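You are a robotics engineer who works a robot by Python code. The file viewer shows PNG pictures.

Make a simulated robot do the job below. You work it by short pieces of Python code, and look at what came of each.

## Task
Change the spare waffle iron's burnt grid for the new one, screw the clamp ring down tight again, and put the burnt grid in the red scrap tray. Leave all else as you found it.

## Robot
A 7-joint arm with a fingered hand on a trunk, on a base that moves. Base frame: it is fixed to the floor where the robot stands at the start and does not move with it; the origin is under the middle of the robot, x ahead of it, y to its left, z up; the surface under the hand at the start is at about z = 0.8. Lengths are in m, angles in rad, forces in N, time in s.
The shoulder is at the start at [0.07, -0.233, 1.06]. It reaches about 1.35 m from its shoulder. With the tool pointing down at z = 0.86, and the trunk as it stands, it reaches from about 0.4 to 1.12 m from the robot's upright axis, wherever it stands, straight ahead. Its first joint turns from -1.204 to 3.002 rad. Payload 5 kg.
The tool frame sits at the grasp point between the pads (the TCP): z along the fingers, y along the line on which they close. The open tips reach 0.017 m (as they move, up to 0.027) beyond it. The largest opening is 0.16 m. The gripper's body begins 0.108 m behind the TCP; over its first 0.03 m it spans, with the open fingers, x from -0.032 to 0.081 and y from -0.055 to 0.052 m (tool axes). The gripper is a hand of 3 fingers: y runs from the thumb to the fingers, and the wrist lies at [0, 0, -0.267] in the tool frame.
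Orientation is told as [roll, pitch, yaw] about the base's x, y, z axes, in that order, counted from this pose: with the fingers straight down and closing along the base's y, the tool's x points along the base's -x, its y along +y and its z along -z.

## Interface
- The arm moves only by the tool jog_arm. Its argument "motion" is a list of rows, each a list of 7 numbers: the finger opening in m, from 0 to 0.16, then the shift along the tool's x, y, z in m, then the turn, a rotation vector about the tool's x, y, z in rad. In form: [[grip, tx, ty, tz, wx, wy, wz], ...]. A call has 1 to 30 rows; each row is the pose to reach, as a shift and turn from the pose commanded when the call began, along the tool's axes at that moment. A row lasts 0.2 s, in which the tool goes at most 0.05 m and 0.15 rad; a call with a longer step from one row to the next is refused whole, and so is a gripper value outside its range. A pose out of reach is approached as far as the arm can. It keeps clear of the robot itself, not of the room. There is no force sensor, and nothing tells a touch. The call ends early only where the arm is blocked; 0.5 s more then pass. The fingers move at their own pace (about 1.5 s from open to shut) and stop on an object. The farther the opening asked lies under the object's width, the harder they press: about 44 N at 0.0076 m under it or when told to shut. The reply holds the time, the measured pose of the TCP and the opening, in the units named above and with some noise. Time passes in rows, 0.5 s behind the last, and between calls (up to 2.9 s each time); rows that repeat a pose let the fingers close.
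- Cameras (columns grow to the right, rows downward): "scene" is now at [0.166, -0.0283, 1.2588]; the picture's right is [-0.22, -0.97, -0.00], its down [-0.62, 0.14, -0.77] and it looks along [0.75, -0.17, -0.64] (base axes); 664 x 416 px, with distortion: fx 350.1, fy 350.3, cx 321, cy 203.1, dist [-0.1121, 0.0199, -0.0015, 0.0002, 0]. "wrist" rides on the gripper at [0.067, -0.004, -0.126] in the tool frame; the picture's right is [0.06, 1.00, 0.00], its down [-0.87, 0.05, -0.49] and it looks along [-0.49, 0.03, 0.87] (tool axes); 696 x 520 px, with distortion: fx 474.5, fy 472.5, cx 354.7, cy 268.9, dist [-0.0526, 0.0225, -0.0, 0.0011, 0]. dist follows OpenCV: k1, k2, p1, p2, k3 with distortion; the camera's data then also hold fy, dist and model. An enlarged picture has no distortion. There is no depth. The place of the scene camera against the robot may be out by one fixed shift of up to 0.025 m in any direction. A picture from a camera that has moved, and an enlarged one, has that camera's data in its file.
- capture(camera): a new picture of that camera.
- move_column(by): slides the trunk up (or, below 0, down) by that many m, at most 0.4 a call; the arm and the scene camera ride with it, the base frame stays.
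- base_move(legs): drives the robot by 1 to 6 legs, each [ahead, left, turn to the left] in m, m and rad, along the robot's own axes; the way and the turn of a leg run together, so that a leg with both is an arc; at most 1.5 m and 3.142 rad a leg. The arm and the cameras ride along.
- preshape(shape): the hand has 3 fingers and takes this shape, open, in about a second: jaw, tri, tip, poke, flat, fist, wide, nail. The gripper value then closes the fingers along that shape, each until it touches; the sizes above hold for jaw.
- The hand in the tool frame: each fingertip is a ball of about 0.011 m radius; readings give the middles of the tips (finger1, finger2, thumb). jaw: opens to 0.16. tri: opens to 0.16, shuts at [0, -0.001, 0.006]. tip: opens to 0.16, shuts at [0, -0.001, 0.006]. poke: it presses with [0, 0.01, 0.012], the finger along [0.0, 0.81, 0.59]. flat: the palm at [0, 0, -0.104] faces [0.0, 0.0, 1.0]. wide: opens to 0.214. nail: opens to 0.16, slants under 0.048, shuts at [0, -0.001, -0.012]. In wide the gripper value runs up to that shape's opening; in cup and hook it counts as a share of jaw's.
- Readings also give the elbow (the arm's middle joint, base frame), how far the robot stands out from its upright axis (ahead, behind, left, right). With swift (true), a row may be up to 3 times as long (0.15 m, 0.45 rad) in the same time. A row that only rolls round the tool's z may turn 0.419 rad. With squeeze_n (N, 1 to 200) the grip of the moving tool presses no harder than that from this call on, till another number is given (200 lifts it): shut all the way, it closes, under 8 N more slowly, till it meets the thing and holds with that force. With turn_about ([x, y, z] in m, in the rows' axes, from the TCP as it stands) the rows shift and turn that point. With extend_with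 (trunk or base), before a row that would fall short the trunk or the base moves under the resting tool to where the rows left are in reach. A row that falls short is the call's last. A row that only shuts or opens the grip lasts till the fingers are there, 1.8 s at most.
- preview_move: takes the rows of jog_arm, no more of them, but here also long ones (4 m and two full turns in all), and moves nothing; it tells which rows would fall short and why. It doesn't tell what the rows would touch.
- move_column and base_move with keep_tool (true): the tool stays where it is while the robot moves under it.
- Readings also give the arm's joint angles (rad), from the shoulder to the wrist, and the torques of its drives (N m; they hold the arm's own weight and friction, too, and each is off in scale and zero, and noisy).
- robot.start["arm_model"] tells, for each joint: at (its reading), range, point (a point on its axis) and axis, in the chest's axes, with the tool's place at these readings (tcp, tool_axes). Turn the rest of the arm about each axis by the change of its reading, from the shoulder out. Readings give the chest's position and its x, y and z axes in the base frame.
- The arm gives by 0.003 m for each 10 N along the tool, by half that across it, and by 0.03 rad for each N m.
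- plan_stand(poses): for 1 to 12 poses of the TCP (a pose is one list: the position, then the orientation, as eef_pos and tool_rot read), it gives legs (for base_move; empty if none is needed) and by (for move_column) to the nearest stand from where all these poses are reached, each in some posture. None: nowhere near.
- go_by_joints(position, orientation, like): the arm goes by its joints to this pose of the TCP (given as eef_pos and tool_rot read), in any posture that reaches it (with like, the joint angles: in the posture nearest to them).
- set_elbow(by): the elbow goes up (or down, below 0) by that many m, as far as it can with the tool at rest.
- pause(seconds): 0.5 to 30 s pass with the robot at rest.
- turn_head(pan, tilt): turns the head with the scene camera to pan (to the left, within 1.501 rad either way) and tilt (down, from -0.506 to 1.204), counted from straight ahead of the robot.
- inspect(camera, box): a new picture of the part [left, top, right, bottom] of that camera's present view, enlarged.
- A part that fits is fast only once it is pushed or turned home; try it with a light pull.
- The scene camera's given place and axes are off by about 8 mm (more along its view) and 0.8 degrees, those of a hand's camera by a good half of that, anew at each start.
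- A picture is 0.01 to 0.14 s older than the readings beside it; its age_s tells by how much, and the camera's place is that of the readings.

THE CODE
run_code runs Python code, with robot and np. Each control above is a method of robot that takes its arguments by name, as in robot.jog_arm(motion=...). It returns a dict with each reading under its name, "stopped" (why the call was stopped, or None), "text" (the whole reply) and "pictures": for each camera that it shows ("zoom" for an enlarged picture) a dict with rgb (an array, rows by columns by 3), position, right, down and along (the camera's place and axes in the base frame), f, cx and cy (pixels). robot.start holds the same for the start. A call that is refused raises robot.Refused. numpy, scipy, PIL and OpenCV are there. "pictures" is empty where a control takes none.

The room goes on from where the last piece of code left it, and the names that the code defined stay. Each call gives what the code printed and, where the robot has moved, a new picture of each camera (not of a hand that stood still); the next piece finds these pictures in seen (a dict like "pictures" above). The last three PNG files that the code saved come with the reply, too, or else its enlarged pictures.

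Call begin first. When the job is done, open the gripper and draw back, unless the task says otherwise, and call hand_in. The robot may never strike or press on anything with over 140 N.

Request:
begin()

```text
The code runs in /workdir/runs/start0.
time: 0.0
eef_pos: [0.6945, 0.0119, 0.988]
tool_rot: [-0.001, 0.001, 0.0]
opening: 0.1598
shape: jaw
fingertips: [[0.0145, 0.0899, 0.0069], [-0.0144, 0.0899, 0.007], [0.0007, -0.0917, 0.005]]
joint angles: [2.169, 0.34, -1.77, 1.789, -1.461, 0.546, 1.422]
joint torques: [47.82, 1.49, 10.28, -9.92, -0.93, -0.2, -0.23]
elbow: [0.5206, -0.387, 1.3636]
trunk travel left (down, up): [-0.45, 0.49]
robot x, y, heading: [0.0005, -0.0003, 0.001]
stands out: [0.751, 0.28, 0.28, 0.467]
chest position: [0.005, -0.0021, 1.0597]
chest axes: [[1.0, 0.0, -0.0045], [0.0, 1.0, 0.0024], [0.0045, -0.0024, 1.0]]
head pan, tilt: [-0.225, 0.684]
at 0 s; pictures: scene, wrist
```

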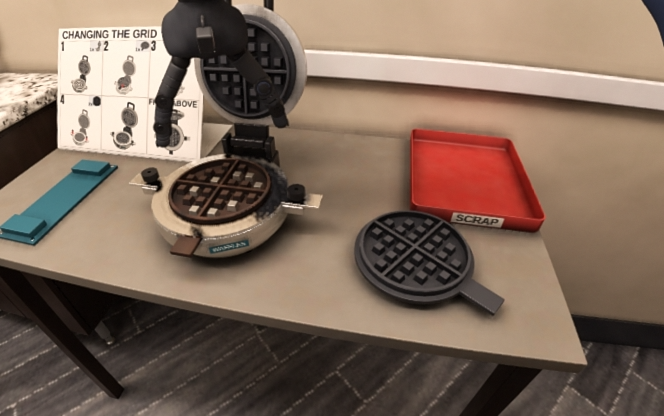

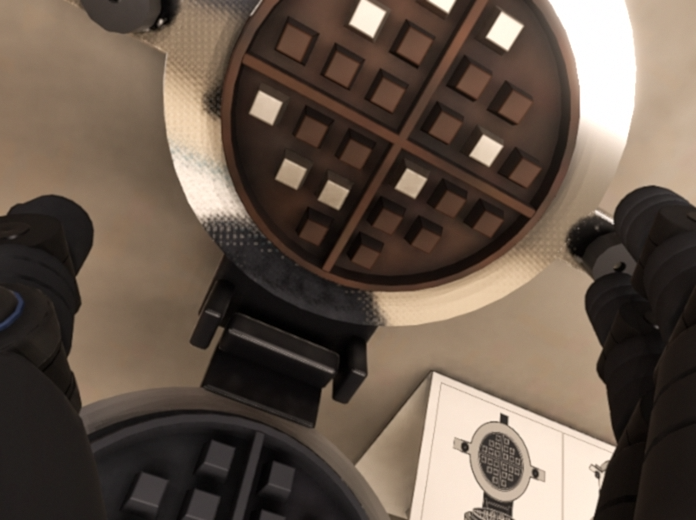

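```python
print(robot.start.keys())
print(robot.start['arm_model'])
from PIL import Image
def save(p,name): Image.fromarray(p['rgb']).save(name)
r=robot.inspect(camera='scene',box=[50,20,210,165]); save(r['pictures']['zoom'],'a.png'); print(r['text'])
r=robot.inspect(camera='scene',box=[120,130,330,270]); save(r['pictures']['zoom'],'b.png')
r=robot.inspect(camera='scene',box=[0,140,130,250]); save(r['pictures']['zoom'],'c.png')
print({k:v for k,v in r['pictures']['zoom'].items() if k!='rgb'})
print({k:v for k,v in robot.start['pictures']['scene'].items() if k!='rgb'})
```

```text
dict_keys(['stopped', 'text', 'time', 'eef_pos', 'tool_rot', 'opening', 'shape', 'fingertips', 'joint angles', 'joint torques', 'elbow', 'trunk travel left (down, up)', 'robot x, y, heading', 'stands out', 'chest position', 'chest axes', 'head pan, tilt', 'pictures', 'arm_model'])
{'at': [2.16892, 0.33999, -1.76941, 1.78931, -1.46119, 0.54664, 1.42279], 'range': [[-1.15192, 2.96706], [-0.40143, 2.56563], [-2.56563, 2.56563], [0.03491, 2.51327], [-1.46608, 1.46608], [-2.00713, 2.00713], [-3.00197, 3.00197]], 'point': [[0.0652, -0.1427, 0.0012], [0.0652, -0.2306, 0.0014], [0.1961, -0.2866, 0.0916], [0.5158, -0.3824, 0.3027], [0.6339, 0.0263, 0.2819], [0.6829, 0.0187, 0.2018], [0.6834, 0.0185, 0.1468]], 'axis': [[0.0, -1.0, 0.0024], [0.5668, -0.002, -0.8239], [0.7767, -0.3322, 0.5351], [-0.5015, 0.188, 0.8445], [0.8409, -0.1239, 0.5269], [0.1476, 0.989, -0.0029], [0.0077, -0.0041, -1.0]], 'slides': [False, False, False, False, False, False, False], 'tcp': [0.685, 0.0176, -0.0649], 'tool_axes': [[-1.0, 0.0001, -0.0077], [0.0001, 1.0, -0.0041], [0.0077, -0.0041, -1.0]]}
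2.54 times; it has an f, cx and cy of its own
{'position': array([ 0.166 , -0.0283,  1.2588]), 'right': array([-0.2233, -0.9748, -0.0014]), 'down': array([-0.619 ,  0.1429, -0.7723]), 'along': array([ 0.753 , -0.1716, -0.6353]), 'f': 1193.4, 'cx': 1274.9, 'cy': 235.9, 'age_s': 0.033}
{'position': array([ 0.166 , -0.0283,  1.2588]), 'right': array([-0.2233, -0.9748, -0.0014]), 'down': array([-0.619 ,  0.1429, -0.7723]), 'along': array([ 0.753 , -0.1716, -0.6353]), 'f': 350.1, 'cx': 321.0, 'cy': 203.1, 'fy': 350.3, 'dist': array([-0.1121,  0.0199, -0.0015,  0.0002,  0.    ]), 'model': 'radial', 'age_s': 0.033}
at 0 s; pictures: a.png, b.png, c.png
```

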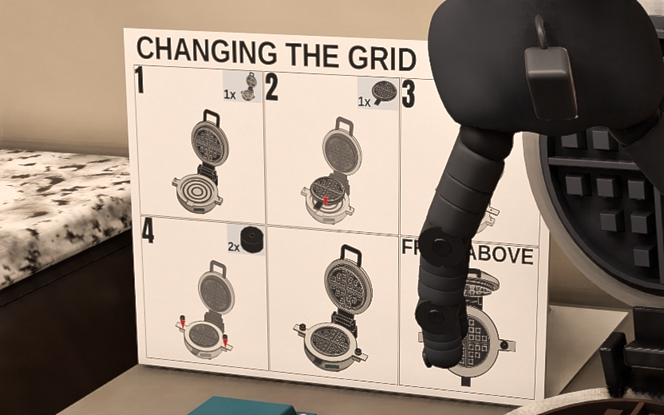

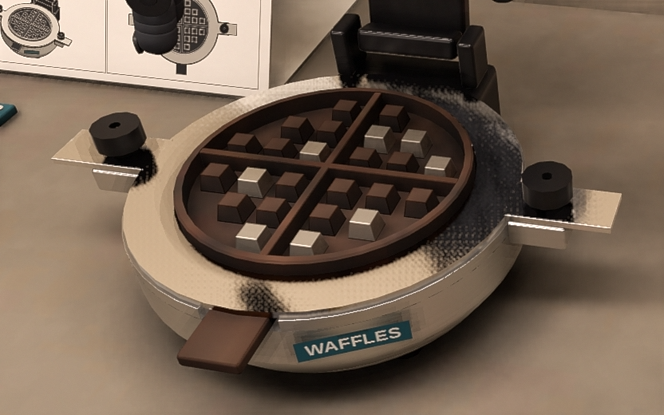

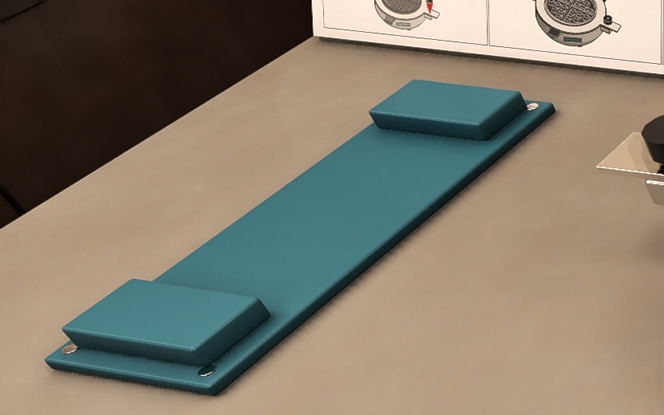

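```python
def zoom(cam,box,name):
    r=robot.inspect(camera=cam,box=box); p=r['pictures']['zoom']; save(p,name); return p
def montage(ps,name,cols=2):
    ims=[p['rgb'] if isinstance(p,dict) else p for p in ps]
    h=max(i.shape[0] for i in ims); w=max(i.shape[1] for i in ims)
    rows=(len(ims)+cols-1)//cols
    M=np.zeros((rows*h,cols*w,3),np.uint8)
    for k,i in enumerate(ims):
        M[(k//cols)*h:(k//cols)*h+i.shape[0],(k%cols)*w:(k%cols)*w+i.shape[1]]=i
    Image.fromarray(M).save(name)
def Z(cam,box): return robot.inspect(camera=cam,box=box)['pictures']['zoom']
montage([Z('scene',[55,40,155,100]),Z('scene',[55,95,155,160])],'a.png',1)
montage([Z('scene',[120,155,190,205]),Z('scene',[265,172,335,222]),Z('scene',[155,220,225,270])],'b.png',2)
zoom('scene',[340,195,520,325],'c.png');
```

```text
at 0 s; pictures: a.png, b.png, c.png
```

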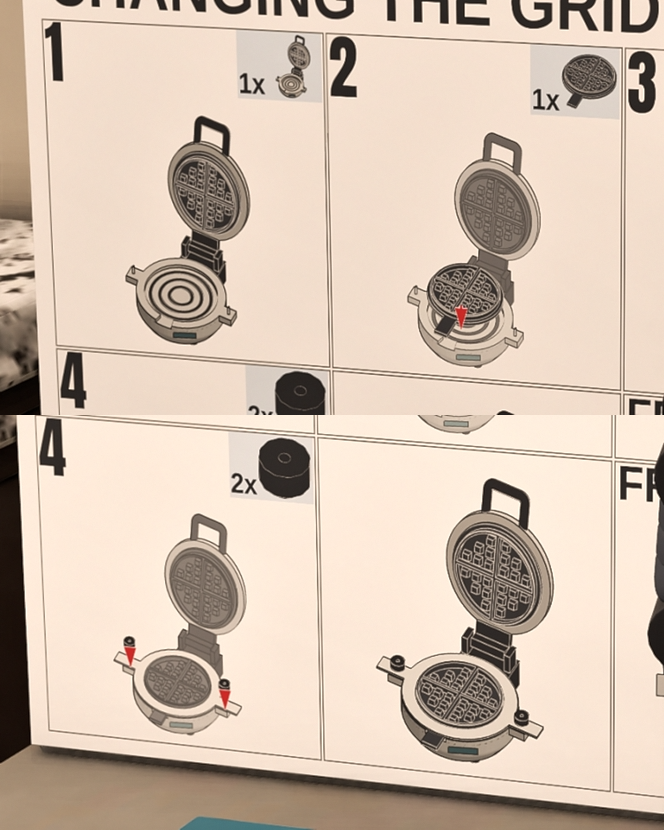

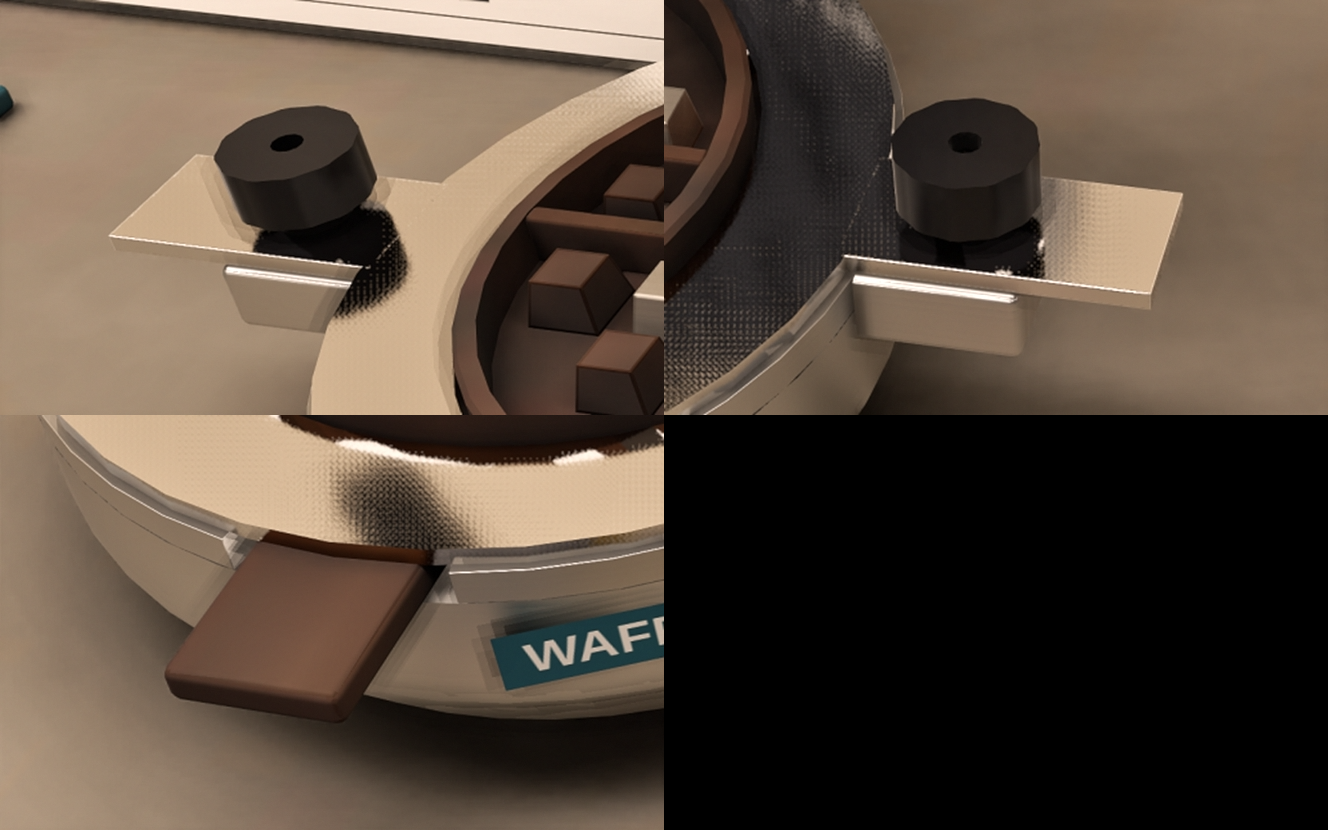

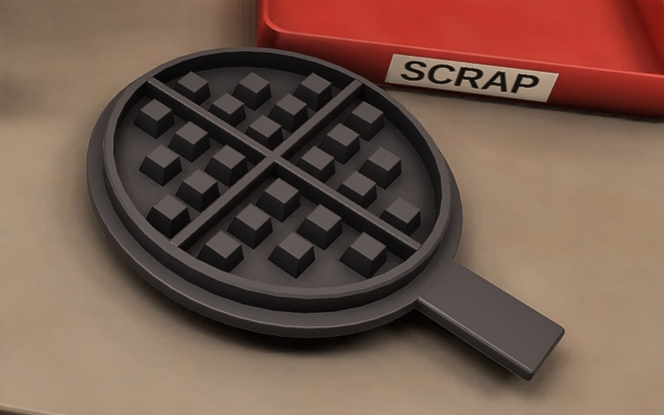

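```python
import cv2
from scipy.spatial.transform import Rotation as Rot
R0=np.diag([-1.,1,-1])
def Rof(rpy): return Rot.from_euler('xyz',rpy).as_matrix()@R0
def rpyof(R): return Rot.from_matrix(R@R0.T).as_euler('xyz')
def camM(p): return np.array([p['right'],p['down'],p['along']]).T
def ray(p,u,v):
    if 'dist' in p and p.get('dist') is not None:
        K=np.array([[p['f'],0,p['cx']],[0,p.get('fy',p['f']),p['cy']],[0,0,1.]])
        x,y=cv2.undistortPointsIter(np.array([[[u,v]]],float),K,np.array(p['dist'],float),None,None,(3,50,1e-9)).ravel()
    else:
        x,y=(u-p['cx'])/p['f'],(v-p['cy'])/p['f']
    d=camM(p)@np.array([x,y,1.]); return np.array(p['position'],float),d/np.linalg.norm(d)
def onz(p,u,v,z):
    o,d=ray(p,u,v); return o+d*(z-o[2])/d[2]
def proj(p,X):
    X=np.atleast_2d(X); c=(X-p['position'])@camM(p)
    if 'dist' in p and p.get('dist') is not None:
        K=np.array([[p['f'],0,p['cx']],[0,p.get('fy',p['f']),p['cy']],[0,0,1.]])
        return cv2.projectPoints(c,np.zeros(3),np.zeros(3),K,np.array(p['dist'],float))[0].reshape(-1,2)
    return np.c_[p['f']*c[:,0]/c[:,2]+p['cx'],p['f']*c[:,1]/c[:,2]+p['cy']]
def tri(obs):
    A=np.zeros((3,3));b=np.zeros(3)
    for p,u,v in obs:
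        o,d=ray(p,u,v);M=np.eye(3)-np.outer(d,d);A+=M;b+=M@o
    X=np.linalg.solve(A,b)
    res=[np.linalg.norm(np.cross(X-ray(p,u,v)[0],ray(p,u,v)[1])) for p,u,v in obs]
    return X,np.round(res,4)
np.set_printoptions(precision=4,suppress=True,linewidth=150)
S0=robot.start['pictures']['scene'];W0=robot.start['pictures']['wrist']
for n,(u,v,z) in dict(nutL=(150,172,.87),nutR=(297,189,.87),gridc=(220,187,.86),tab=(181,254,.85),newc=(414,251,.82),newtab=(499,306,.81),tr1=(413,131,.82),tr2=(510,138,.82),tr3=(545,219,.82),tr4=(412,206,.82),rest1=(92,166,.82),rest2=(23,222,.82),tabFR=(587,366,.8),tabBR=(510,145,.8),tabL=(0,262,.8),card1=(57,150,.8),card2=(199,161,.8)).items():
    print(n,onz(S0,u,v,z))
print(tri([(S0,220,187),(W0,399,139)]))
print(tri([(S0,150,172),(W0,622,268)]))
print({k:v for k,v in W0.items() if k!='rgb'})
```

```text
nutL [0.8008 0.182  0.87  ]
nutR [ 0.6765 -0.0994  0.87  ]
gridc [0.7296 0.0421 0.86  ]
tab [0.5762 0.1069 0.85  ]
newc [ 0.525  -0.2727  0.82  ]
newtab [ 0.3948 -0.3594  0.81  ]
tr1 [ 0.9258 -0.4538  0.82  ]
tr2 [ 0.8382 -0.6986  0.82  ]
tr3 [ 0.5395 -0.5617  0.82  ]
tr4 [ 0.637  -0.3192  0.82  ]
rest1 [0.9457 0.3584 0.82  ]
rest2 [0.7611 0.4499 0.82  ]
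tabFR [ 0.2766 -0.4337  0.8   ]
tabBR [ 0.8347 -0.7037  0.8   ]
tabL [0.6745 0.4701 0.8   ]
card1 [1.0964 0.5058 0.8   ]
card2 [0.9359 0.104  0.8   ]
(array([0.6812, 0.0342, 0.8941]), array([0.0018, 0.0018]))
(array([0.7382, 0.1577, 0.9052]), array([0.0047, 0.0047]))
{'position': array([0.6278, 0.0084, 1.1133]), 'right': array([-0.0622,  0.9981,  0.0009]), 'down': array([0.8689, 0.0537, 0.492 ]), 'along': array([ 0.491 ,  0.0314, -0.8705]), 'f': 474.5, 'cx': 354.7, 'cy': 268.9, 'fy': 472.5, 'dist': array([-0.0526,  0.0225, -0.    ,  0.0011,  0.    ]), 'model': 'radial', 'age_s': 0.029}
at 0 s; pictures: none, as the robot has not moved
```

```python
class St: pass
st=St()
st.p=np.array(robot.start['eef_pos']); st.R=Rof([0,0,0]); st.g=0.16; st.last=robot.start
def meas(r=None):
    r=r or st.last
    return np.array(r['eef_pos']),Rof(r['tool_rot'])
def sync(r=None):
    st.p,st.R=meas(r)
def brief(r):
    print('t',r['time'],'pos',np.array(r['eef_pos']),'rot',np.array(r['tool_rot']),'open',r['opening'],'stop',r['stopped'],'err',np.round((np.array(r['eef_pos'])-st.p)*1000,1),'q',np.array(r['joint angles']))
def send(poses,quiet=False,**kw):
    # poses: list of (p,R,g) absolute
    r=None
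    for i in range(0,len(poses),30):
        ch=poses[i:i+30]
        rows=[[float(g)]+list(map(float,st.R.T@(p-st.p)))+list(map(float,Rot.from_matrix(st.R.T@R).as_rotvec())) for p,R,g in ch]
        r=robot.jog_arm(motion=rows,**kw); st.last=r
        st.p,st.R,st.g=np.array(ch[-1][0]),ch[-1][1],ch[-1][2]
        if r['stopped']:
            print('STOPPED',r['text']); sync(r); break
    if not quiet: brief(r)
    return r
def path(p0,Ra,p1,Rb,g,step=0.03,astep=0.12):
    rv=Rot.from_matrix(Ra.T@Rb).as_rotvec()
    n=int(max(1,np.ceil(np.linalg.norm(p1-p0)/step-1e-6),np.ceil(np.linalg.norm(rv)/astep-1e-6)))
    return [(p0+(p1-p0)*k/n,Ra@Rot.from_rotvec(rv*k/n).as_matrix(),g) for k in range(1,n+1)]
def go(p=None,R=None,g=None,step=0.03,astep=0.12,hold=0,quiet=False,**kw):
    p=st.p.copy() if p is None else np.array(p,float)
    R=st.R if R is None else (np.array(R) if np.shape(R)==(3,3) else Rof(R))
    g=st.g if g is None else g
    P=path(st.p,st.R,p,R,g,step,astep); P+=[P[-1]]*hold
    return send(P,quiet=quiet,**kw)
def prev(p,R):
    R=np.array(R) if np.shape(R)==(3,3) else Rof(R)
    return robot.preview_move(motion=[[float(st.g)]+list(map(float,st.R.T@(np.array(p)-st.p)))+list(map(float,Rot.from_matrix(st.R.T@R).as_rotvec()))])['text']
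def cap(cam='wrist'):
    r=robot.capture(camera=cam); return r['pictures'][cam]
r=go([0.62,0.03,1.08],[0,0,0])
print(r['text'])
V={}
V['a']=cap()
```

```text
t 2.0 pos [0.6168 0.0302 1.0823] rot [0.001 0.001 0.   ] open 0.1599 stop None err [-3.2  0.2  2.3] q [ 2.501  0.295 -1.95   1.883 -1.211  0.813  1.567]
time: 2.0
eef_pos: [0.6168, 0.0302, 1.0823]
tool_rot: [0.001, 0.001, 0.0]
opening: 0.1599
shape: jaw
fingertips: [[0.0153, 0.0911, 0.0057], [-0.015, 0.0911, 0.0055], [0.0007, -0.0917, 0.005]]
joint angles: [2.501, 0.295, -1.95, 1.883, -1.211, 0.813, 1.567]
joint torques: [38.28, 4.19, 7.93, -16.54, -0.88, 0.22, 0.03]
elbow: [0.4088, -0.3625, 1.4906]
joints allow a turn about the tool's z of: [1.396, -4.887]
trunk travel left (down, up): [-0.45, 0.49]
robot x, y, heading: [0.0005, -0.0003, 0.001]
stands out: [0.672, 0.28, 0.28, 0.449]
chest position: [0.0036, -0.0035, 1.0584]
chest axes: [[1.0, 0.0, -0.0037], [0.0, 1.0, 0.0022], [0.0037, -0.0022, 1.0]]
head pan, tilt: [-0.225, 0.684]
at 2 s; pictures: scene, wrist
```

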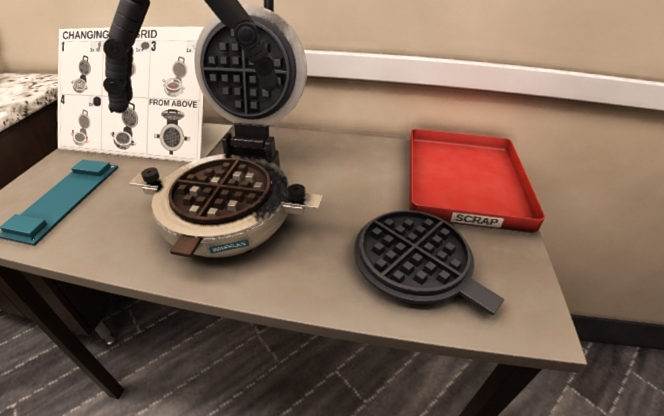

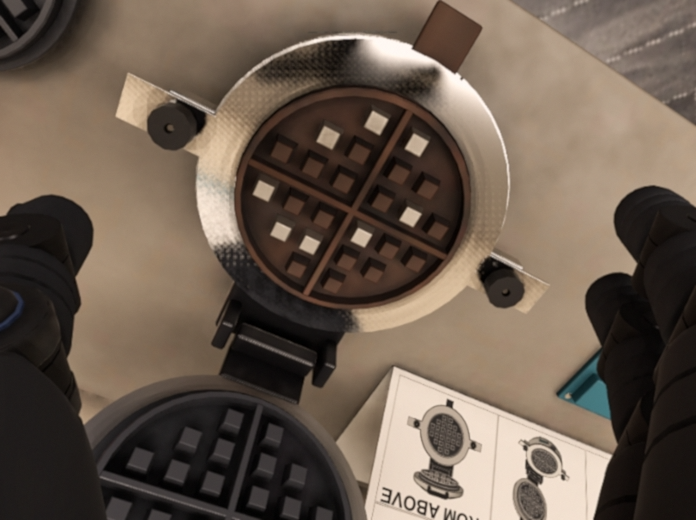

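```python
montage([Z('scene',[140,35,210,100]),Z('scene',[140,95,210,160])],'c.png',1)
def zc(X,half=58,cam='wrist',p=None):
    p=p or cap(cam); u,v=proj(p,X)[0]; H,W=p['rgb'].shape[:2]
    hw=half; hh=half*H/W
    u=np.clip(u,hw,W-hw); v=np.clip(v,hh,H-hh)
    return Z(cam,[int(u-hw),int(v-hh),int(u+hw),int(v+hh)])
ZA=[Z('wrist',[110,70,226,157]),Z('wrist',[450,240,566,327]),Z('wrist',[390,0,506,87]),Z('wrist',[295,170,411,257])]
montage(ZA,'a.png')
print({k:v for k,v in ZA[0].items() if k!='rgb'})
```

```text
{'position': array([0.5511, 0.0266, 1.2081]), 'right': array([-0.0626,  0.9981,  0.001 ]), 'down': array([0.8701, 0.0542, 0.4898]), 'along': array([ 0.4888,  0.0316, -0.8719]), 'f': 2705.5, 'cx': 1430.7, 'cy': 1162.7, 'age_s': 0.027}
at 2 s; pictures: c.png, a.png
```

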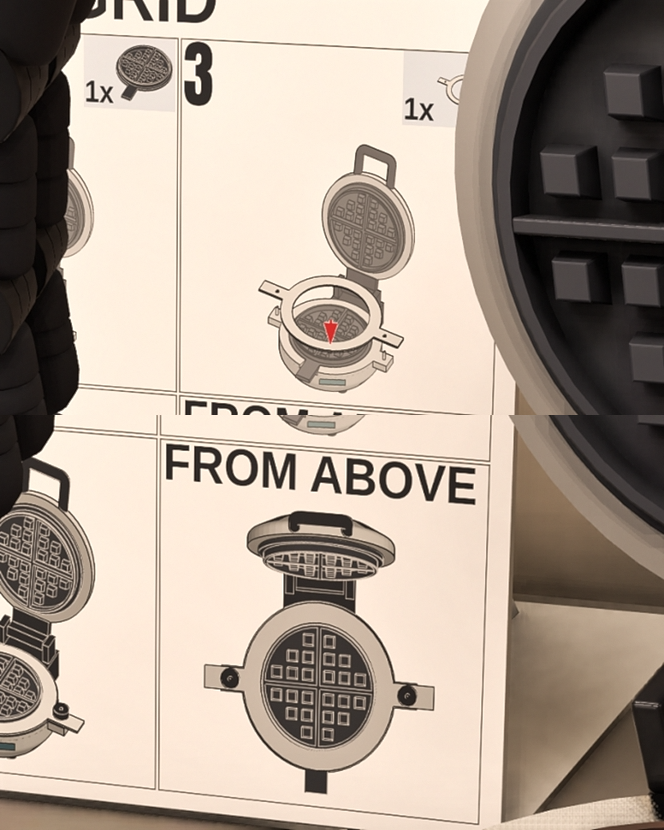

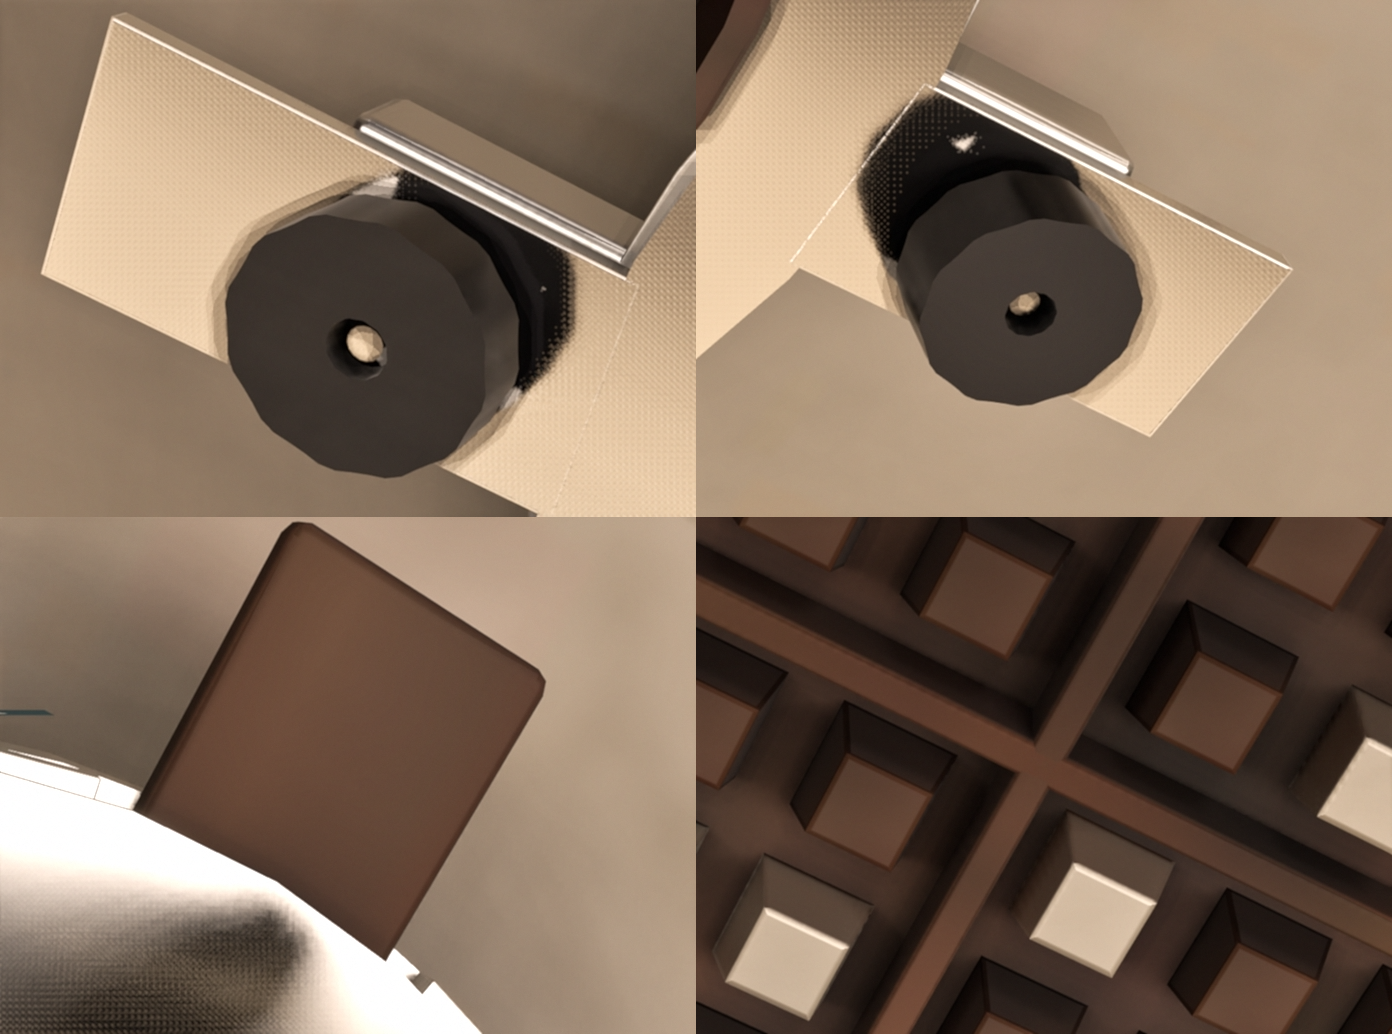

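```python
import time,datetime; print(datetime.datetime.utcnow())
nR=np.array([0.635,-0.095,0.905]); nL=np.array([0.745,0.16,0.905]); gc=np.array([0.685,0.034,0.894]); tb=np.array([0.56,0.09,0.885])
print(onz(ZA[0],355,348,0.905),onz(ZA[1],1031-696,313,0.905),onz(ZA[3],1043-696,764-517,0.894),onz(ZA[2],420,80,0.885))
nR=onz(ZA[0],355,348,0.905);nL=onz(ZA[1],1031-696,313,0.905);gc=onz(ZA[3],1043-696,764-517,0.894);tb=onz(ZA[2],350,200,0.885)
VW={}
def view(name,pts,half=58):
    robot.pause(seconds=0.5)
    r=robot.capture(camera='wrist'); p=r['pictures']['wrist']
    zs=[zc(X,half,p=p) for X in pts]
    VW[name]=dict(full=p,z=zs,pose=meas(r))
    return zs
VW['A']=dict(full=V['a'],z=ZA,pose=meas())
go([0.58,-0.08,1.06],[0,0,0.7]); montage(view('B',[nR,nL,tb,gc]),'a.png')
go([0.60,0.13,1.07],[0,0,-0.9]); montage(view('C',[nR,nL,tb,gc]),'b.png')
```

```text
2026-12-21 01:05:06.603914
[ 0.6259 -0.0868  0.905 ] [0.7347 0.1534 0.905 ] [0.6803 0.0337 0.894 ] [0.55   0.0911 0.885 ]
t 3.7 pos [ 0.5785 -0.0779  1.0622] rot [-0.002 -0.001  0.703] open 0.1599 stop None err [-1.5  2.1  2.2] q [ 2.597  0.471 -2.054  2.082 -1.157  0.791  0.853]
Traceback (most recent call last):
  File "code6", line 13, in <module>
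    go([0.58,-0.08,1.06],[0,0,0.7]); montage(view('B',[nR,nL,tb,gc]),'a.png')
                                             ~~~~^^^^^^^^^^^^^^^^^^^
  File "code6", line 10, in view
    VW[name]=dict(full=p,z=zs,pose=meas(r))
                                   ~~~~^^^
  File "code4", line 7, in meas
    return np.array(r['eef_pos']),Rof(r['tool_rot'])
                    ~^^^^^^^^^^^
KeyError: 'eef_pos'
at 4 s; pictures: scene, wrist, 024_zoom.png, 025_zoom.png, 026_zoom.png
```

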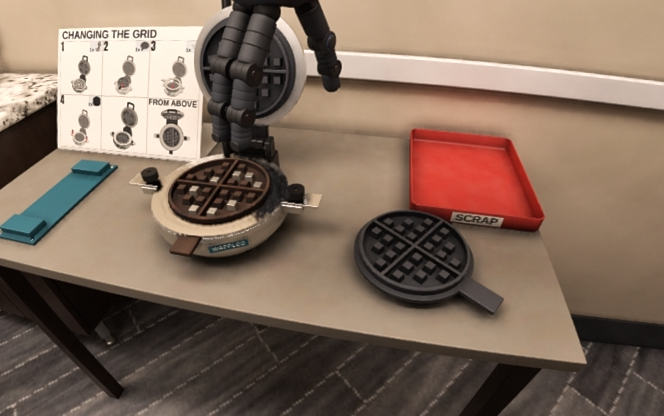

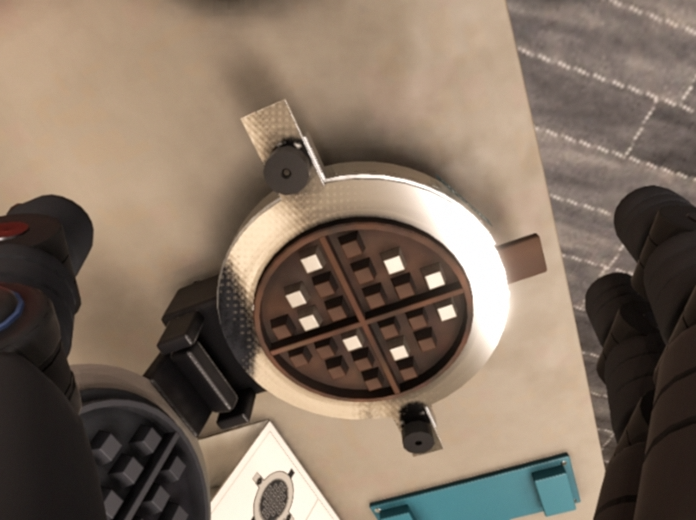

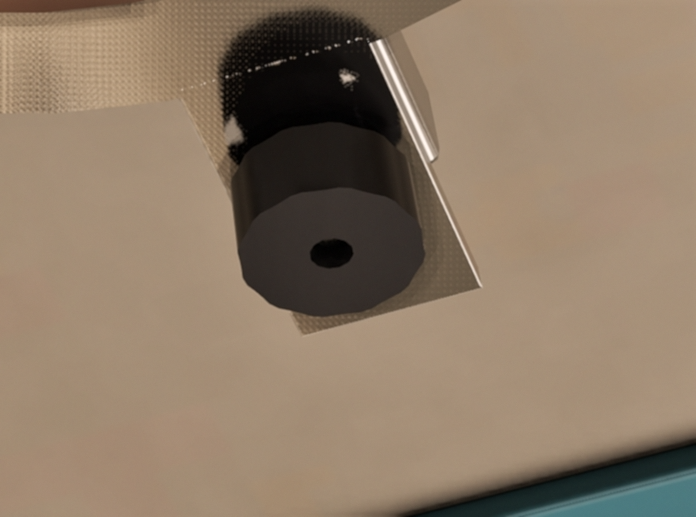

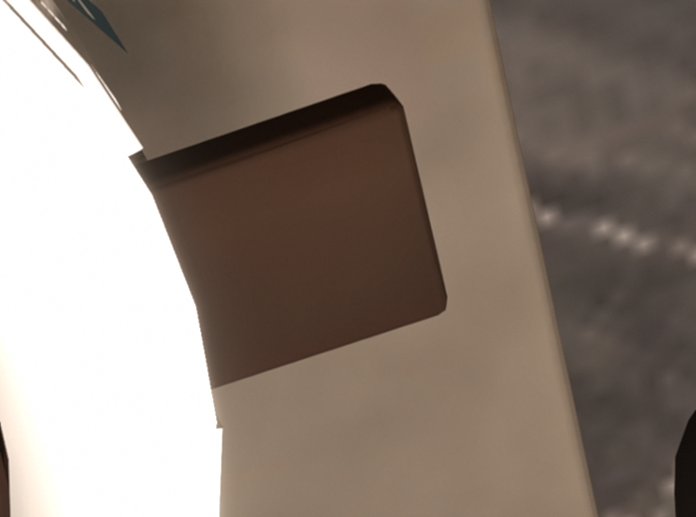

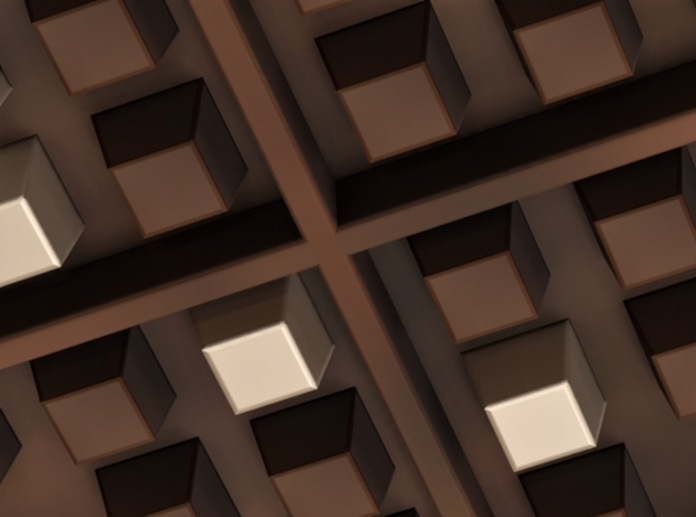

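```python
def view(name,pts,half=58):
    r=robot.pause(seconds=0.5); st.last=r
    p=cap()
    zs=[zc(X,half,p=p) for X in pts]
    VW[name]=dict(full=p,z=zs,pose=meas(r))
    return zs
nR2=nR+np.array([-0.005,-0.012,0]); nL2=nL+np.array([0.005,0.012,0])
montage(view('B',[nR2,nL2,tb,gc]),'a.png')
go([0.60,0.13,1.07],[0,0,-0.9]); montage(view('C',[nR2,nL2,tb,gc]),'b.png')
go([0.52,0.09,1.03],[0,-0.35,-0.4]); montage(view('D',[nR2,nL2,tb,gc]),'c.png')
for k in 'ABCD':
    p=VW[k]['full'];t,R=VW[k]['pose']
    print(k,R.T@(p['position']-t),(R.T@camM(p)).ravel(), VW[k]['z'][0]['position']-p['position'],VW[k]['z'][3]['position']-p['position'])
```

```text
t 8.4 pos [0.5997 0.1315 1.0717] rot [ 0.003 -0.001 -0.9  ] open 0.1599 stop None err [-0.3  1.5  1.7] q [ 2.443  0.154 -1.852  1.81  -1.215  0.799  2.581]
t 10.6 pos [0.5204 0.0936 1.031 ] rot [ 0.004 -0.351 -0.4  ] open 0.1599 stop None err [0.4 3.6 1. ] q [ 2.585  0.119 -1.808  2.168 -1.183  0.538  2.405]
A [ 0.0658 -0.0035 -0.1257] [ 0.0626 -0.8696 -0.4897  0.9981  0.0547  0.0307  0.0001 -0.4906  0.8714] [0. 0. 0.] [0. 0. 0.]
B [ 0.0665 -0.0035 -0.1275] [ 0.0634 -0.8691 -0.4906  0.998   0.0553  0.0312  0.0001 -0.4916  0.8708] [0. 0. 0.] [0. 0. 0.]
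C [ 0.0663 -0.0036 -0.1269] [ 0.0629 -0.868  -0.4925  0.9981  0.0549  0.0306  0.0004 -0.4934  0.8698] [0. 0. 0.] [0. 0. 0.]
D [ 0.067  -0.0047 -0.128 ] [ 0.0612 -0.8695 -0.4902  0.9981  0.0535  0.0296  0.0005 -0.4911  0.8712] [0. 0. 0.] [0. 0. 0.]
at 11 s; pictures: scene, wrist, a.png, b.png, c.png
```

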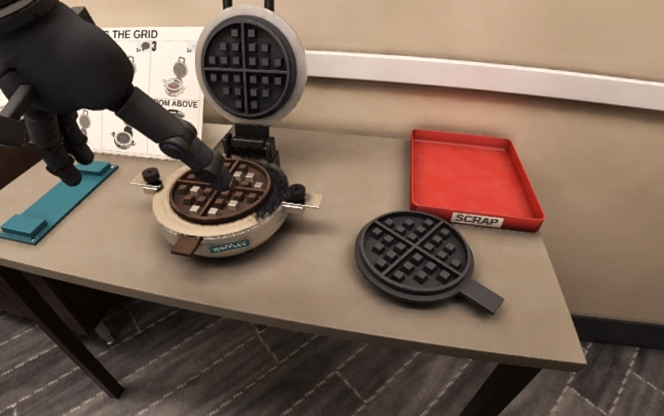

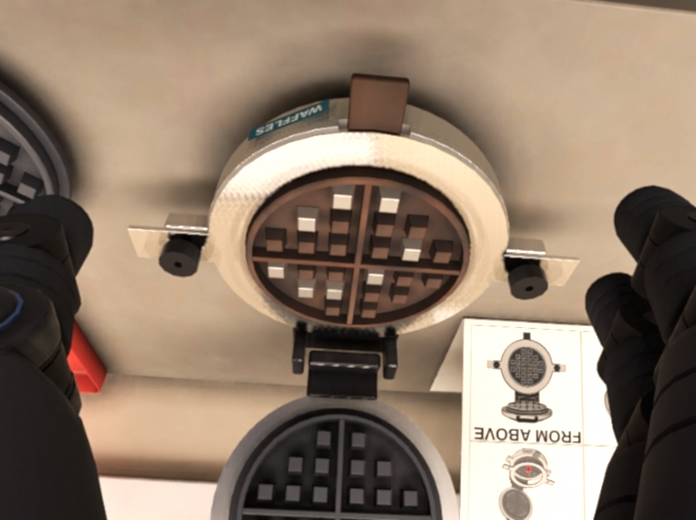

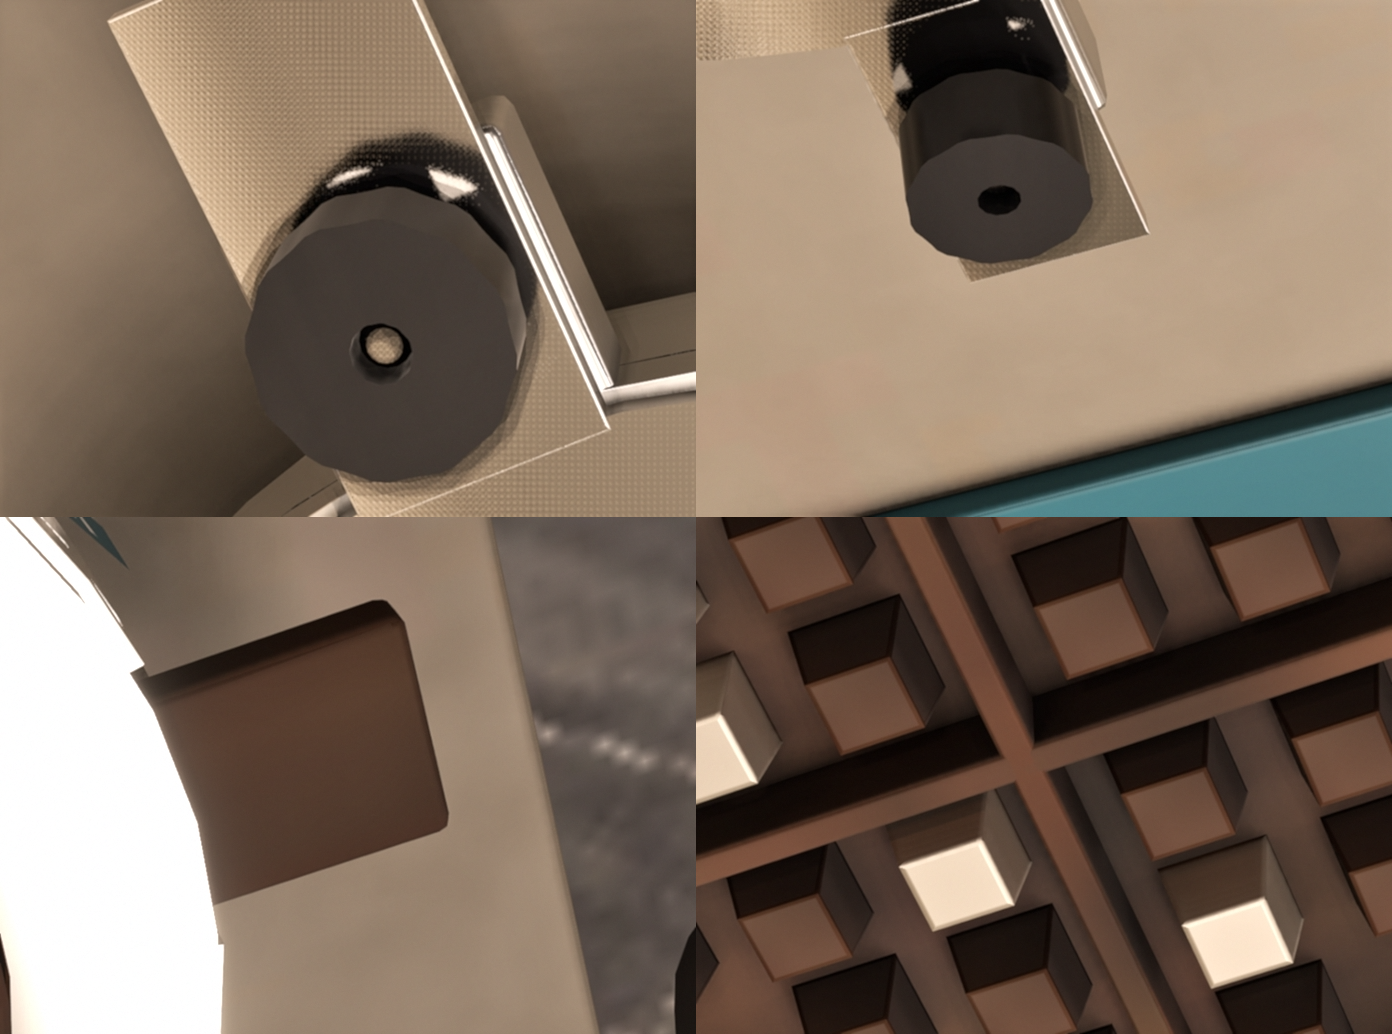

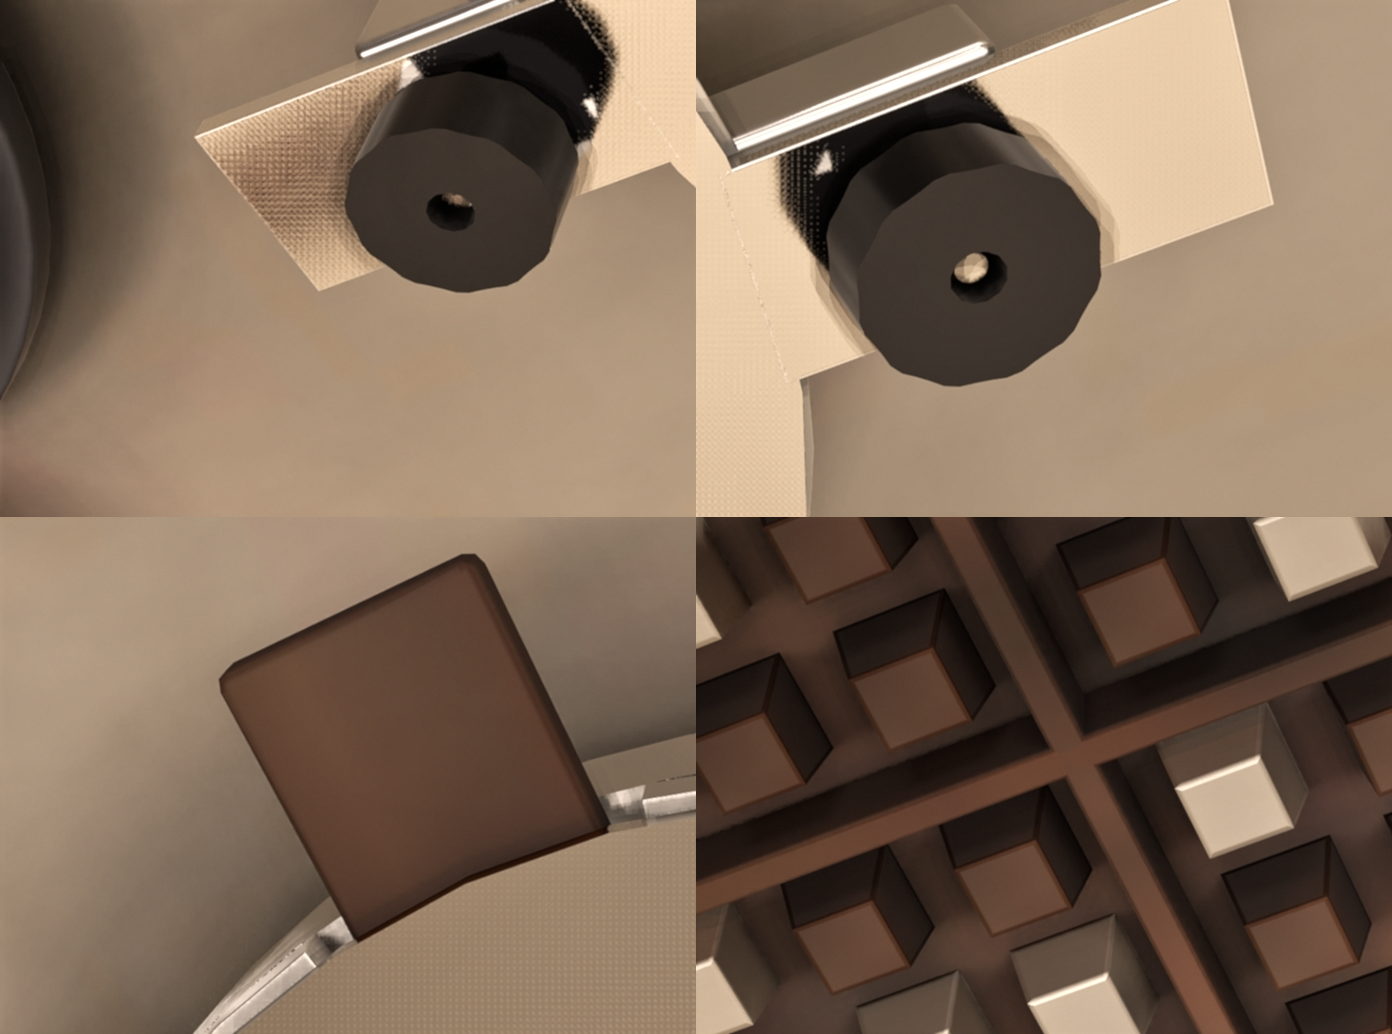

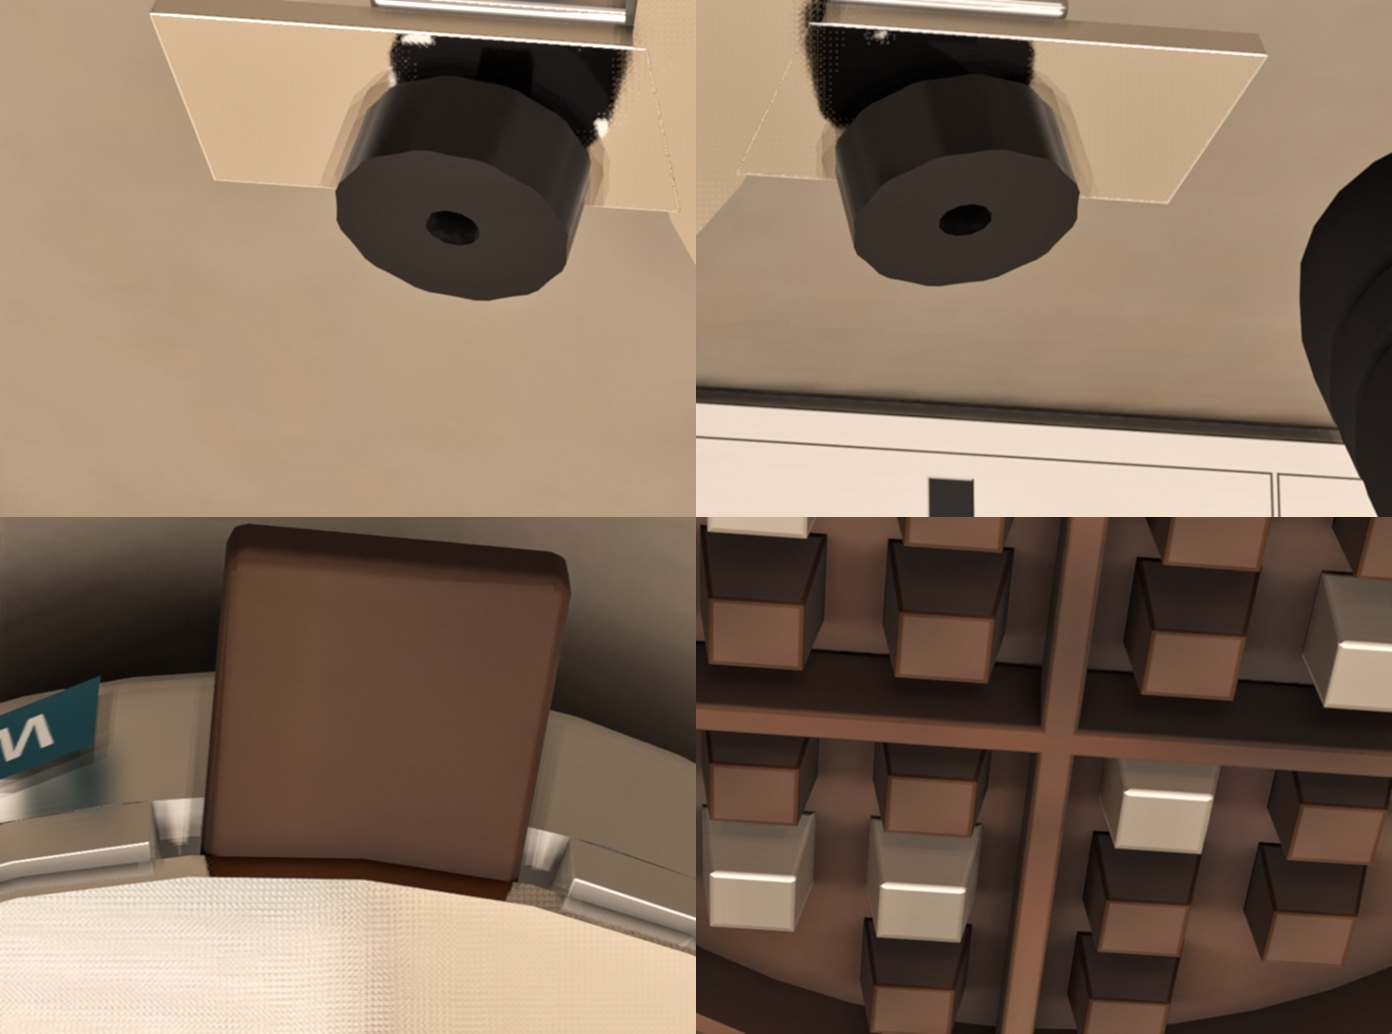

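```python
go([0.58,0.0,1.08],[0,0,0.5],quiet=True)
go([0.60,-0.06,1.08],[0,0,1.6]); montage(view('E',[nR,nL,tb,gc]),'a.png')
go([0.62,-0.01,1.12],[0,0,2.7]); zs=view('F',[nR,nL,tb,gc]); montage(zs,'b.png')
```

```text
t 15.9 pos [ 0.5979 -0.0579  1.0811] rot [ 0.001 -0.005  1.599] open 0.1599 stop None err [-2.1  2.1  1.1] q [ 2.611  0.419 -2.075  2.007 -1.143  0.831 -0.073]
t 18.9 pos [ 0.6195 -0.0072  1.1217] rot [ 0.002 -0.002  2.704] open 0.1599 stop None err [-0.5  2.8  1.7] q [ 2.656  0.298 -2.115  1.881 -1.098  0.925 -1.187]
at 19 s; pictures: scene, wrist, a.png, b.png
```

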